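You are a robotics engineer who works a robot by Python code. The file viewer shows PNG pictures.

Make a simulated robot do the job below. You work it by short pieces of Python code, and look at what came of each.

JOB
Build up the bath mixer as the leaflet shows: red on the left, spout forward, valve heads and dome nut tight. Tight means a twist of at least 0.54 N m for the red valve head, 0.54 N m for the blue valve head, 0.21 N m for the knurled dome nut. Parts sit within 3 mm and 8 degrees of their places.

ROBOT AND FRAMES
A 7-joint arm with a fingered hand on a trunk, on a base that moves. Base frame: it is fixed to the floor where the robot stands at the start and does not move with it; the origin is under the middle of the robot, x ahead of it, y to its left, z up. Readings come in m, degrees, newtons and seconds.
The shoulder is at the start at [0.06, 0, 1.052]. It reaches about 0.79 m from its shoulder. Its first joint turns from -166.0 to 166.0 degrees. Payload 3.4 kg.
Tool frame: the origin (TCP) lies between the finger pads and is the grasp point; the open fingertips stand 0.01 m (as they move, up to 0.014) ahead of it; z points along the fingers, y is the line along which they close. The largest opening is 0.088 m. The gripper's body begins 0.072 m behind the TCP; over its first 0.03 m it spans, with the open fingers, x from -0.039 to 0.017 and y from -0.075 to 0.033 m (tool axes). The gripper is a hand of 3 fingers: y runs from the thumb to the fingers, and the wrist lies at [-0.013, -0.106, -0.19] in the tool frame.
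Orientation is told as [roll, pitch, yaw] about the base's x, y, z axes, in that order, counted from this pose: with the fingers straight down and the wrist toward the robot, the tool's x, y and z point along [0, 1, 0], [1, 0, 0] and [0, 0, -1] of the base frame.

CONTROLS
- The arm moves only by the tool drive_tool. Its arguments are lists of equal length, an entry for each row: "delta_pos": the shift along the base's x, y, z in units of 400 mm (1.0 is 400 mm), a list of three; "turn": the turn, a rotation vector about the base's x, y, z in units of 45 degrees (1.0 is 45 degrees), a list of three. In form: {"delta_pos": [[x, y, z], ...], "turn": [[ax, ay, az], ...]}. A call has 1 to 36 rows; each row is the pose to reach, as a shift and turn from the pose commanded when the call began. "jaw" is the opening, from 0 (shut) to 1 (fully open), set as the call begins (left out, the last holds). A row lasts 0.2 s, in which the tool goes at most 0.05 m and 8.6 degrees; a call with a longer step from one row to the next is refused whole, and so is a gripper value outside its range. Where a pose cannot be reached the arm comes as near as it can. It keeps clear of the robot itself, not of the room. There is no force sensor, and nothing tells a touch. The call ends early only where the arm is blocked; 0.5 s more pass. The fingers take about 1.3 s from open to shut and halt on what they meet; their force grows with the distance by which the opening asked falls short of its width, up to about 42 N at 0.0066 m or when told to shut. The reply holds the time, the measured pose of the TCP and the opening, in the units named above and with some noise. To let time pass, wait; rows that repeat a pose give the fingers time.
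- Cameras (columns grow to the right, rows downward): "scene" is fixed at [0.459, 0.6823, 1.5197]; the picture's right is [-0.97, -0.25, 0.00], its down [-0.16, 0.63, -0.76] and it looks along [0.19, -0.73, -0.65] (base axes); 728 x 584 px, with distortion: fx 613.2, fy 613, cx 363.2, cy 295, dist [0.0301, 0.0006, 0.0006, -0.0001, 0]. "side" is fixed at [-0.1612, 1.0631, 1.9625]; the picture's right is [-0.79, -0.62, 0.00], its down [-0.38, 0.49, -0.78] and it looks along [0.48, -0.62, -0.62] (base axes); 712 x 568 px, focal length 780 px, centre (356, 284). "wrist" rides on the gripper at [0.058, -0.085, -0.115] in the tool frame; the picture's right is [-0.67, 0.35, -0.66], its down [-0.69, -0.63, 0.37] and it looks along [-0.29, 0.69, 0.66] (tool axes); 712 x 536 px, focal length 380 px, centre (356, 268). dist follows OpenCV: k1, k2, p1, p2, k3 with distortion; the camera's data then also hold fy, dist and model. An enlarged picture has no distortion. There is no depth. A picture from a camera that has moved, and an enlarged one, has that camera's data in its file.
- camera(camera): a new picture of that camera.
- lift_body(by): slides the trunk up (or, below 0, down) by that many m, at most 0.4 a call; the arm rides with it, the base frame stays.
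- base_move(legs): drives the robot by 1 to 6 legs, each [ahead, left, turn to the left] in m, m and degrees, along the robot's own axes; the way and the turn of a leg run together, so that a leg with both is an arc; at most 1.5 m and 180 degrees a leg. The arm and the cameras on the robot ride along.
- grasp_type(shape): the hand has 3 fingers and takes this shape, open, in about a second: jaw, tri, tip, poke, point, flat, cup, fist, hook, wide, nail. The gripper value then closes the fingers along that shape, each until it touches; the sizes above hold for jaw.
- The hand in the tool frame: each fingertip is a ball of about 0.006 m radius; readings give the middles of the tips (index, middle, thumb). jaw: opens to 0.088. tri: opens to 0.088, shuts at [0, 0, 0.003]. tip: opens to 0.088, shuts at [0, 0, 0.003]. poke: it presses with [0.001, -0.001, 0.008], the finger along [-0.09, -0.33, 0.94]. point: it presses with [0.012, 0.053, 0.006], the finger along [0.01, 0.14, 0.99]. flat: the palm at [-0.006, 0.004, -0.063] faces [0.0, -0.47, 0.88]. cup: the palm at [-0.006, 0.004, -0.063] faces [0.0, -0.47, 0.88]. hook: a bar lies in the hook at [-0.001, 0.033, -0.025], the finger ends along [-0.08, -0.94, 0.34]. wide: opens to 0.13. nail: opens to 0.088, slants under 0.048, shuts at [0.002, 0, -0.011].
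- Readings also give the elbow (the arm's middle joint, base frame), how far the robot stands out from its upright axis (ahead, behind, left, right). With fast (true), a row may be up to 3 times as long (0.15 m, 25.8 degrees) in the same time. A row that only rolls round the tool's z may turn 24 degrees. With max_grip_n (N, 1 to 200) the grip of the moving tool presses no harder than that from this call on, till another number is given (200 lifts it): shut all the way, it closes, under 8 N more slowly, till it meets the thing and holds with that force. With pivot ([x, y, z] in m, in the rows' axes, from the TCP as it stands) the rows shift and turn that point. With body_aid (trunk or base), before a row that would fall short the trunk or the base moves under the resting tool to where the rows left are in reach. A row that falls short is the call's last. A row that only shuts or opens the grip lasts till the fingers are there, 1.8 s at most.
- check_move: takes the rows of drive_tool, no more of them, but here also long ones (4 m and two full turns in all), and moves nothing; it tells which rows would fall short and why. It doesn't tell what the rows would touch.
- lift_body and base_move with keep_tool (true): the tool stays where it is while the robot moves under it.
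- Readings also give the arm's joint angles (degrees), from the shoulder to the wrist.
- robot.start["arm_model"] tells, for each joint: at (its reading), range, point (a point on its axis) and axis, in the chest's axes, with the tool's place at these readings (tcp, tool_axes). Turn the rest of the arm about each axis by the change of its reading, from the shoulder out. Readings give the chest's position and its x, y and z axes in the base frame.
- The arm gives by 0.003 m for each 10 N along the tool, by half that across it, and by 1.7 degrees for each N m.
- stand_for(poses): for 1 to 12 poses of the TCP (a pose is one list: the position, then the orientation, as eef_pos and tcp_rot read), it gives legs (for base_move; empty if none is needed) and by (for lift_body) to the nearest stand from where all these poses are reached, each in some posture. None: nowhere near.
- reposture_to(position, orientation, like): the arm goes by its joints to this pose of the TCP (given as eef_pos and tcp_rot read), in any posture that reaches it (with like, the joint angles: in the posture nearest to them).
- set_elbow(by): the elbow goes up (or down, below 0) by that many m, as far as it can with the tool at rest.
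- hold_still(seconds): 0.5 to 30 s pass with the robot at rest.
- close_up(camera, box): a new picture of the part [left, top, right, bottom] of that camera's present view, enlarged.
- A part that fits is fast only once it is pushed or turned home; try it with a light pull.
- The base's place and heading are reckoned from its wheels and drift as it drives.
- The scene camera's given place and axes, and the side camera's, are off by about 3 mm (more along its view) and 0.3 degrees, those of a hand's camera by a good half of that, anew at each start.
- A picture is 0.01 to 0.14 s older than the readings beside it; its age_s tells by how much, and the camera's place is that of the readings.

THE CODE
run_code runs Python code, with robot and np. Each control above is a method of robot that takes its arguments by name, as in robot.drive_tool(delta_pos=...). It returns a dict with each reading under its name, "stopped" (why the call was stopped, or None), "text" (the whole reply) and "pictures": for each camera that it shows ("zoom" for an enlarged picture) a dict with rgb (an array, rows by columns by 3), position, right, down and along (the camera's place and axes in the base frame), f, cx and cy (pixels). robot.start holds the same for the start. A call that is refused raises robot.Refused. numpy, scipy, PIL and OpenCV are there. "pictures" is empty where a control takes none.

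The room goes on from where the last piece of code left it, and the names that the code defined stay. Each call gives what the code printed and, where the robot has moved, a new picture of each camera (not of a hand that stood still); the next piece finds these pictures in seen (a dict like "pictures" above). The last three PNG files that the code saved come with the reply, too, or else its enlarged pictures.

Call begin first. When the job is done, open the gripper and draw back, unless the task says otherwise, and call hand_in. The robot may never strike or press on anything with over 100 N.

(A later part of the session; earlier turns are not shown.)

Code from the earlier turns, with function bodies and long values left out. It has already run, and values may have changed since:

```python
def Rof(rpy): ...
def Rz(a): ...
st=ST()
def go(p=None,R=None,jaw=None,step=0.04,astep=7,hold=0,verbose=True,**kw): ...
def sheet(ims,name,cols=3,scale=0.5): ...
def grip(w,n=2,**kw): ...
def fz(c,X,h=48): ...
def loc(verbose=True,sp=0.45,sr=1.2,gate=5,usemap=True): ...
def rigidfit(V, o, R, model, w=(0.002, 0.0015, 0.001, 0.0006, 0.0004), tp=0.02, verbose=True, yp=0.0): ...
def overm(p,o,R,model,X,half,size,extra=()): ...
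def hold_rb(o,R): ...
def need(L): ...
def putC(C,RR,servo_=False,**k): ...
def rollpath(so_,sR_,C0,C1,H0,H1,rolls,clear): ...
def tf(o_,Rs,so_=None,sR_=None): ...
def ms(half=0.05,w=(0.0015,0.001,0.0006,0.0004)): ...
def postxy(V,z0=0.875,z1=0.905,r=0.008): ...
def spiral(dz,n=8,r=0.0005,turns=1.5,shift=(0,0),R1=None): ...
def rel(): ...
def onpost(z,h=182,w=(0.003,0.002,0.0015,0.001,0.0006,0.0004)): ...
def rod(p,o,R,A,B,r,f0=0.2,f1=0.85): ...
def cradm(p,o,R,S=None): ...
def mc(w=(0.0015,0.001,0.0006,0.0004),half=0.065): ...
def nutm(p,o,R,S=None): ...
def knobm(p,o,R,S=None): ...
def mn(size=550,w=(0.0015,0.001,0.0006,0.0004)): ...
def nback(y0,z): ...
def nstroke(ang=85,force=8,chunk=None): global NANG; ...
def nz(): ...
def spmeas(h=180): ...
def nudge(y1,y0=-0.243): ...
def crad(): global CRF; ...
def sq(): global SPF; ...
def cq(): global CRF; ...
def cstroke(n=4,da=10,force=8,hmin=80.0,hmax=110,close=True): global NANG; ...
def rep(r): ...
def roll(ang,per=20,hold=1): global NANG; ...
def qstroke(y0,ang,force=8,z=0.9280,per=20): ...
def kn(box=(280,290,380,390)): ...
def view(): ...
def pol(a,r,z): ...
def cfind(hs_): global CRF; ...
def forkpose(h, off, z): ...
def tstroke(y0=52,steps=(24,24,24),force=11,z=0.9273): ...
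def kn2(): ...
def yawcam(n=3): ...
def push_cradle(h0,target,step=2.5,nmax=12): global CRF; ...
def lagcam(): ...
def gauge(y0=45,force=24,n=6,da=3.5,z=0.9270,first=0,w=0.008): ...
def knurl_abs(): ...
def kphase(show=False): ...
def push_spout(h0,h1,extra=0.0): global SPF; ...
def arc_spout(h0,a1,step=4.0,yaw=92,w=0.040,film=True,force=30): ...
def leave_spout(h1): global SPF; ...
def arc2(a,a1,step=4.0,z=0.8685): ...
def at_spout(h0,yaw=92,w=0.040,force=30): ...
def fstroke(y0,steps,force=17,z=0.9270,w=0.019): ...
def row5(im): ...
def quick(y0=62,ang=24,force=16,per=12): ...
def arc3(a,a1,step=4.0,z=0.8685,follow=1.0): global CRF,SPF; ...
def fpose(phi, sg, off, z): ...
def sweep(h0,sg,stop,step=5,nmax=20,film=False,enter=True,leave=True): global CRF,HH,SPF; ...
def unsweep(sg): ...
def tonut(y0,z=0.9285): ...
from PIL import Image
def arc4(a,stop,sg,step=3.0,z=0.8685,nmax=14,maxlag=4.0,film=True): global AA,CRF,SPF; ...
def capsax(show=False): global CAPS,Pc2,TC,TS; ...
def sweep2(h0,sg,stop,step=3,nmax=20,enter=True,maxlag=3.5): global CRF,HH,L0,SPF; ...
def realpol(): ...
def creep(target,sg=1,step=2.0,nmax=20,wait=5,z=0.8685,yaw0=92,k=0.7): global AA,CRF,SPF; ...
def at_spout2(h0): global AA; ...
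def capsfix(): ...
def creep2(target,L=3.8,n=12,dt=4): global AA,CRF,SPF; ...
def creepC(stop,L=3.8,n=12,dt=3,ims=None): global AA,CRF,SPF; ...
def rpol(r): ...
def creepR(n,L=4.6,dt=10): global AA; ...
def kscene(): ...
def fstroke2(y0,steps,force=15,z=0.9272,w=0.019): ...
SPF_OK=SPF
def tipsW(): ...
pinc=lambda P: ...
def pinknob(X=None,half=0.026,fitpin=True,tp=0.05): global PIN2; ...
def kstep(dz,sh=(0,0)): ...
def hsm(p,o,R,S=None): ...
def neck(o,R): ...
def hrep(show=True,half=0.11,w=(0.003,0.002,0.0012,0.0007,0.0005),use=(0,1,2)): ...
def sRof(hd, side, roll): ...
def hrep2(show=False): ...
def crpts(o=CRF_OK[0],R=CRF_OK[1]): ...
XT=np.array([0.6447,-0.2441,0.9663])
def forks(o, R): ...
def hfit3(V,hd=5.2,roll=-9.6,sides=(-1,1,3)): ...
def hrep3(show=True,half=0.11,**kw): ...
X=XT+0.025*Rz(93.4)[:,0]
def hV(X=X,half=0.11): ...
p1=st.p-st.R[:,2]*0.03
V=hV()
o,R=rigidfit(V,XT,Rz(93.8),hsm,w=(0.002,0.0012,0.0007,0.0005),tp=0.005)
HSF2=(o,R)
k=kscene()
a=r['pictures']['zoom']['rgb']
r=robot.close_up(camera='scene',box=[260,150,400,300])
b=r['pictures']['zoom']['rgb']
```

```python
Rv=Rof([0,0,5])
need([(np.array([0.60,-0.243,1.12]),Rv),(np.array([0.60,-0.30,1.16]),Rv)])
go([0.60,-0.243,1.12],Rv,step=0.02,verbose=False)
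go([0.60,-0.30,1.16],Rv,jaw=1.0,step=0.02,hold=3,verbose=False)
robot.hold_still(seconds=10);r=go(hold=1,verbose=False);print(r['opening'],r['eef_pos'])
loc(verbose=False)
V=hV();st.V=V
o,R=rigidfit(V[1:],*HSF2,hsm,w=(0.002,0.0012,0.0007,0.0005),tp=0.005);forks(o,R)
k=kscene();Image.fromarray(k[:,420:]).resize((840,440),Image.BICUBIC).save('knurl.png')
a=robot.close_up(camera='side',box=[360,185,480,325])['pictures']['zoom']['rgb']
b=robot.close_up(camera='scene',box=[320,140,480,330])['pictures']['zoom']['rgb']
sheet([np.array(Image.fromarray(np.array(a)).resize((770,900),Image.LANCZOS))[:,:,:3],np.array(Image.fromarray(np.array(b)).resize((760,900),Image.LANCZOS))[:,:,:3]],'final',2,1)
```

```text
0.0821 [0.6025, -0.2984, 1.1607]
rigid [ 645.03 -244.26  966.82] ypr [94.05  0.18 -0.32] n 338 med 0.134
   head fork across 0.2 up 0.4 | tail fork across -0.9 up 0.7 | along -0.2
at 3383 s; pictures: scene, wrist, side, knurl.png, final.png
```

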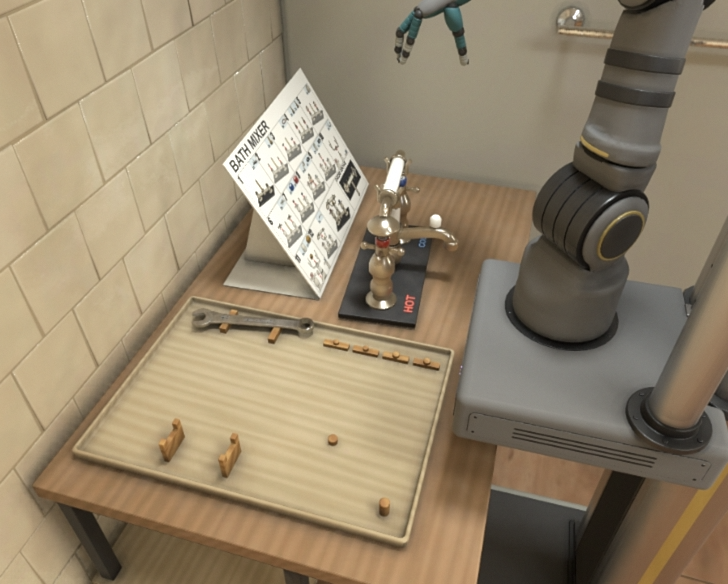

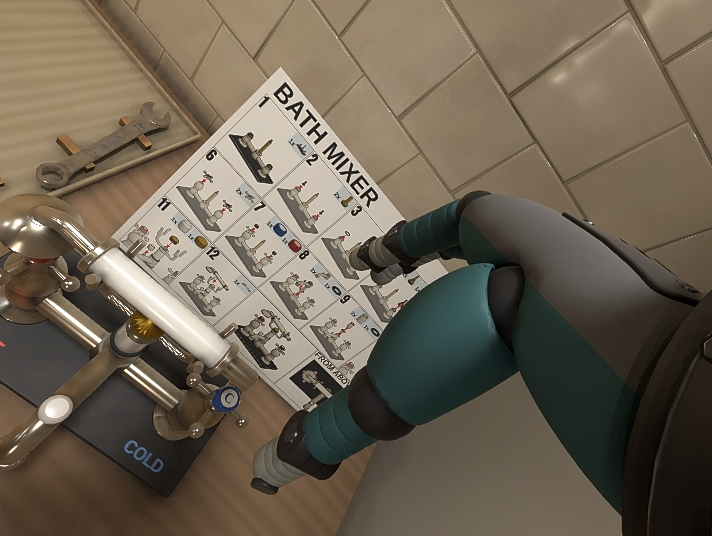

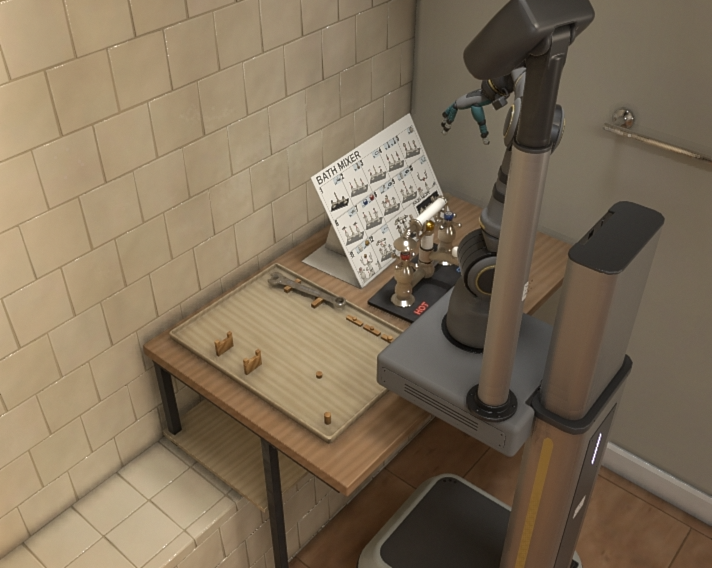

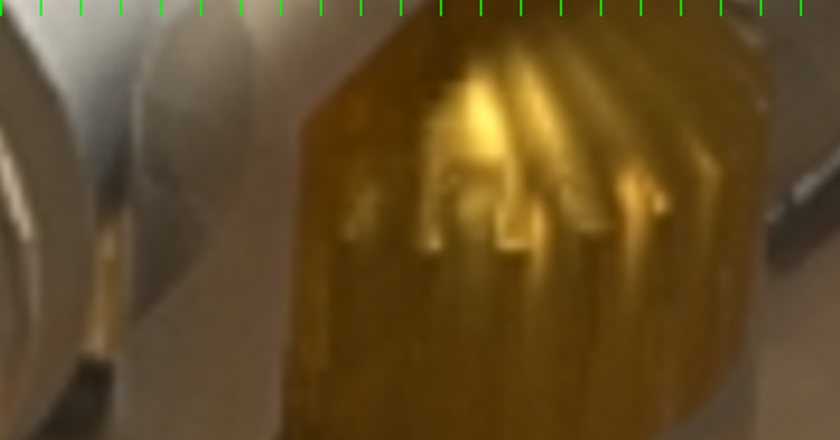

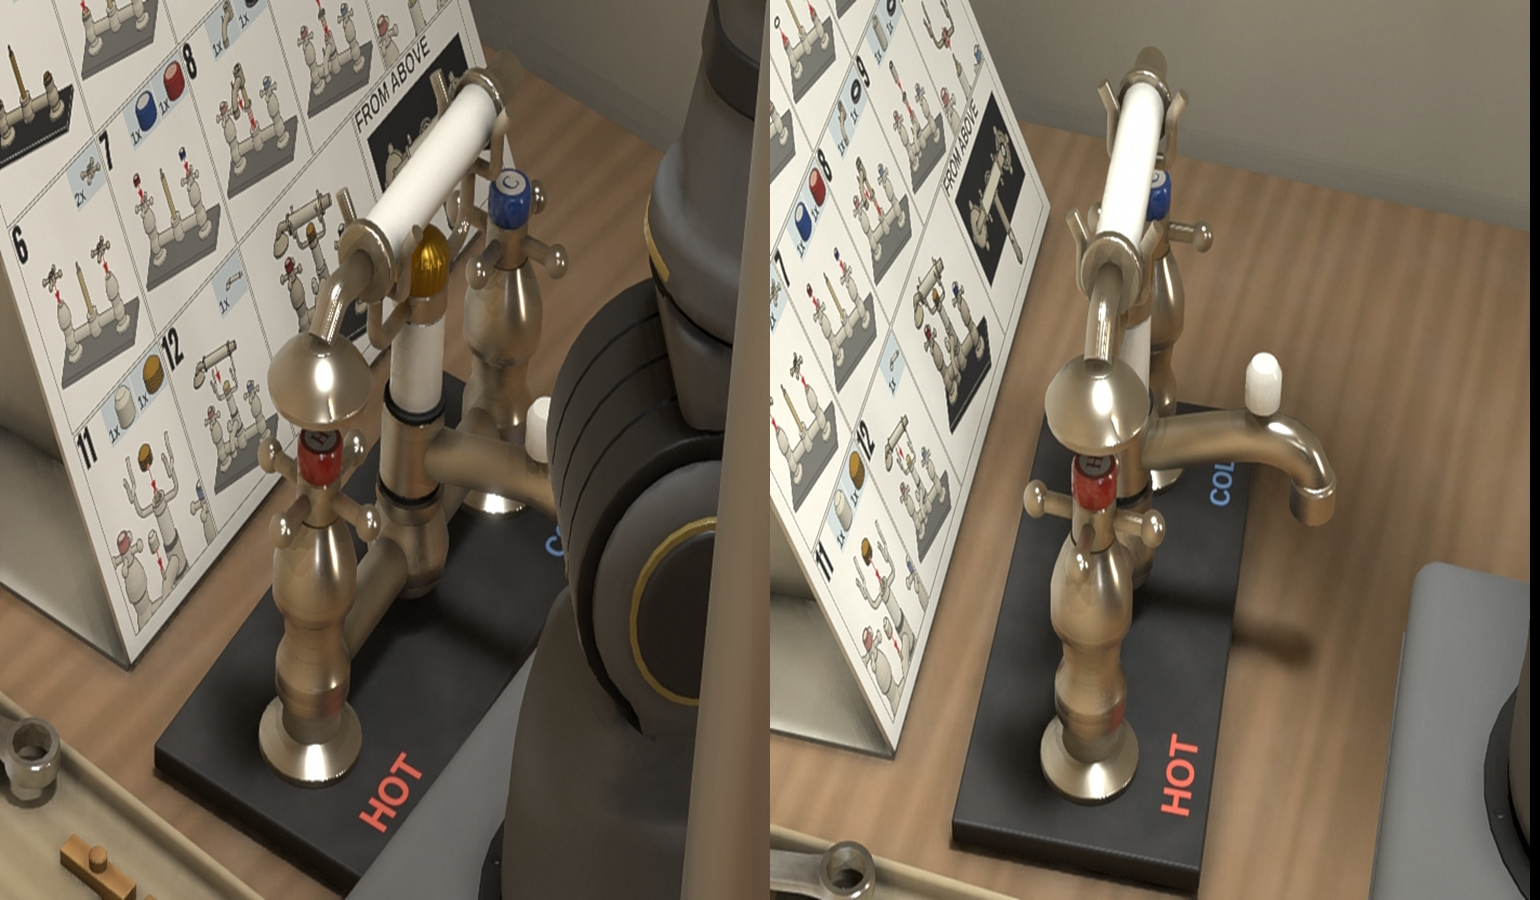

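Request:
hand_in()

```text
Handed in.
```

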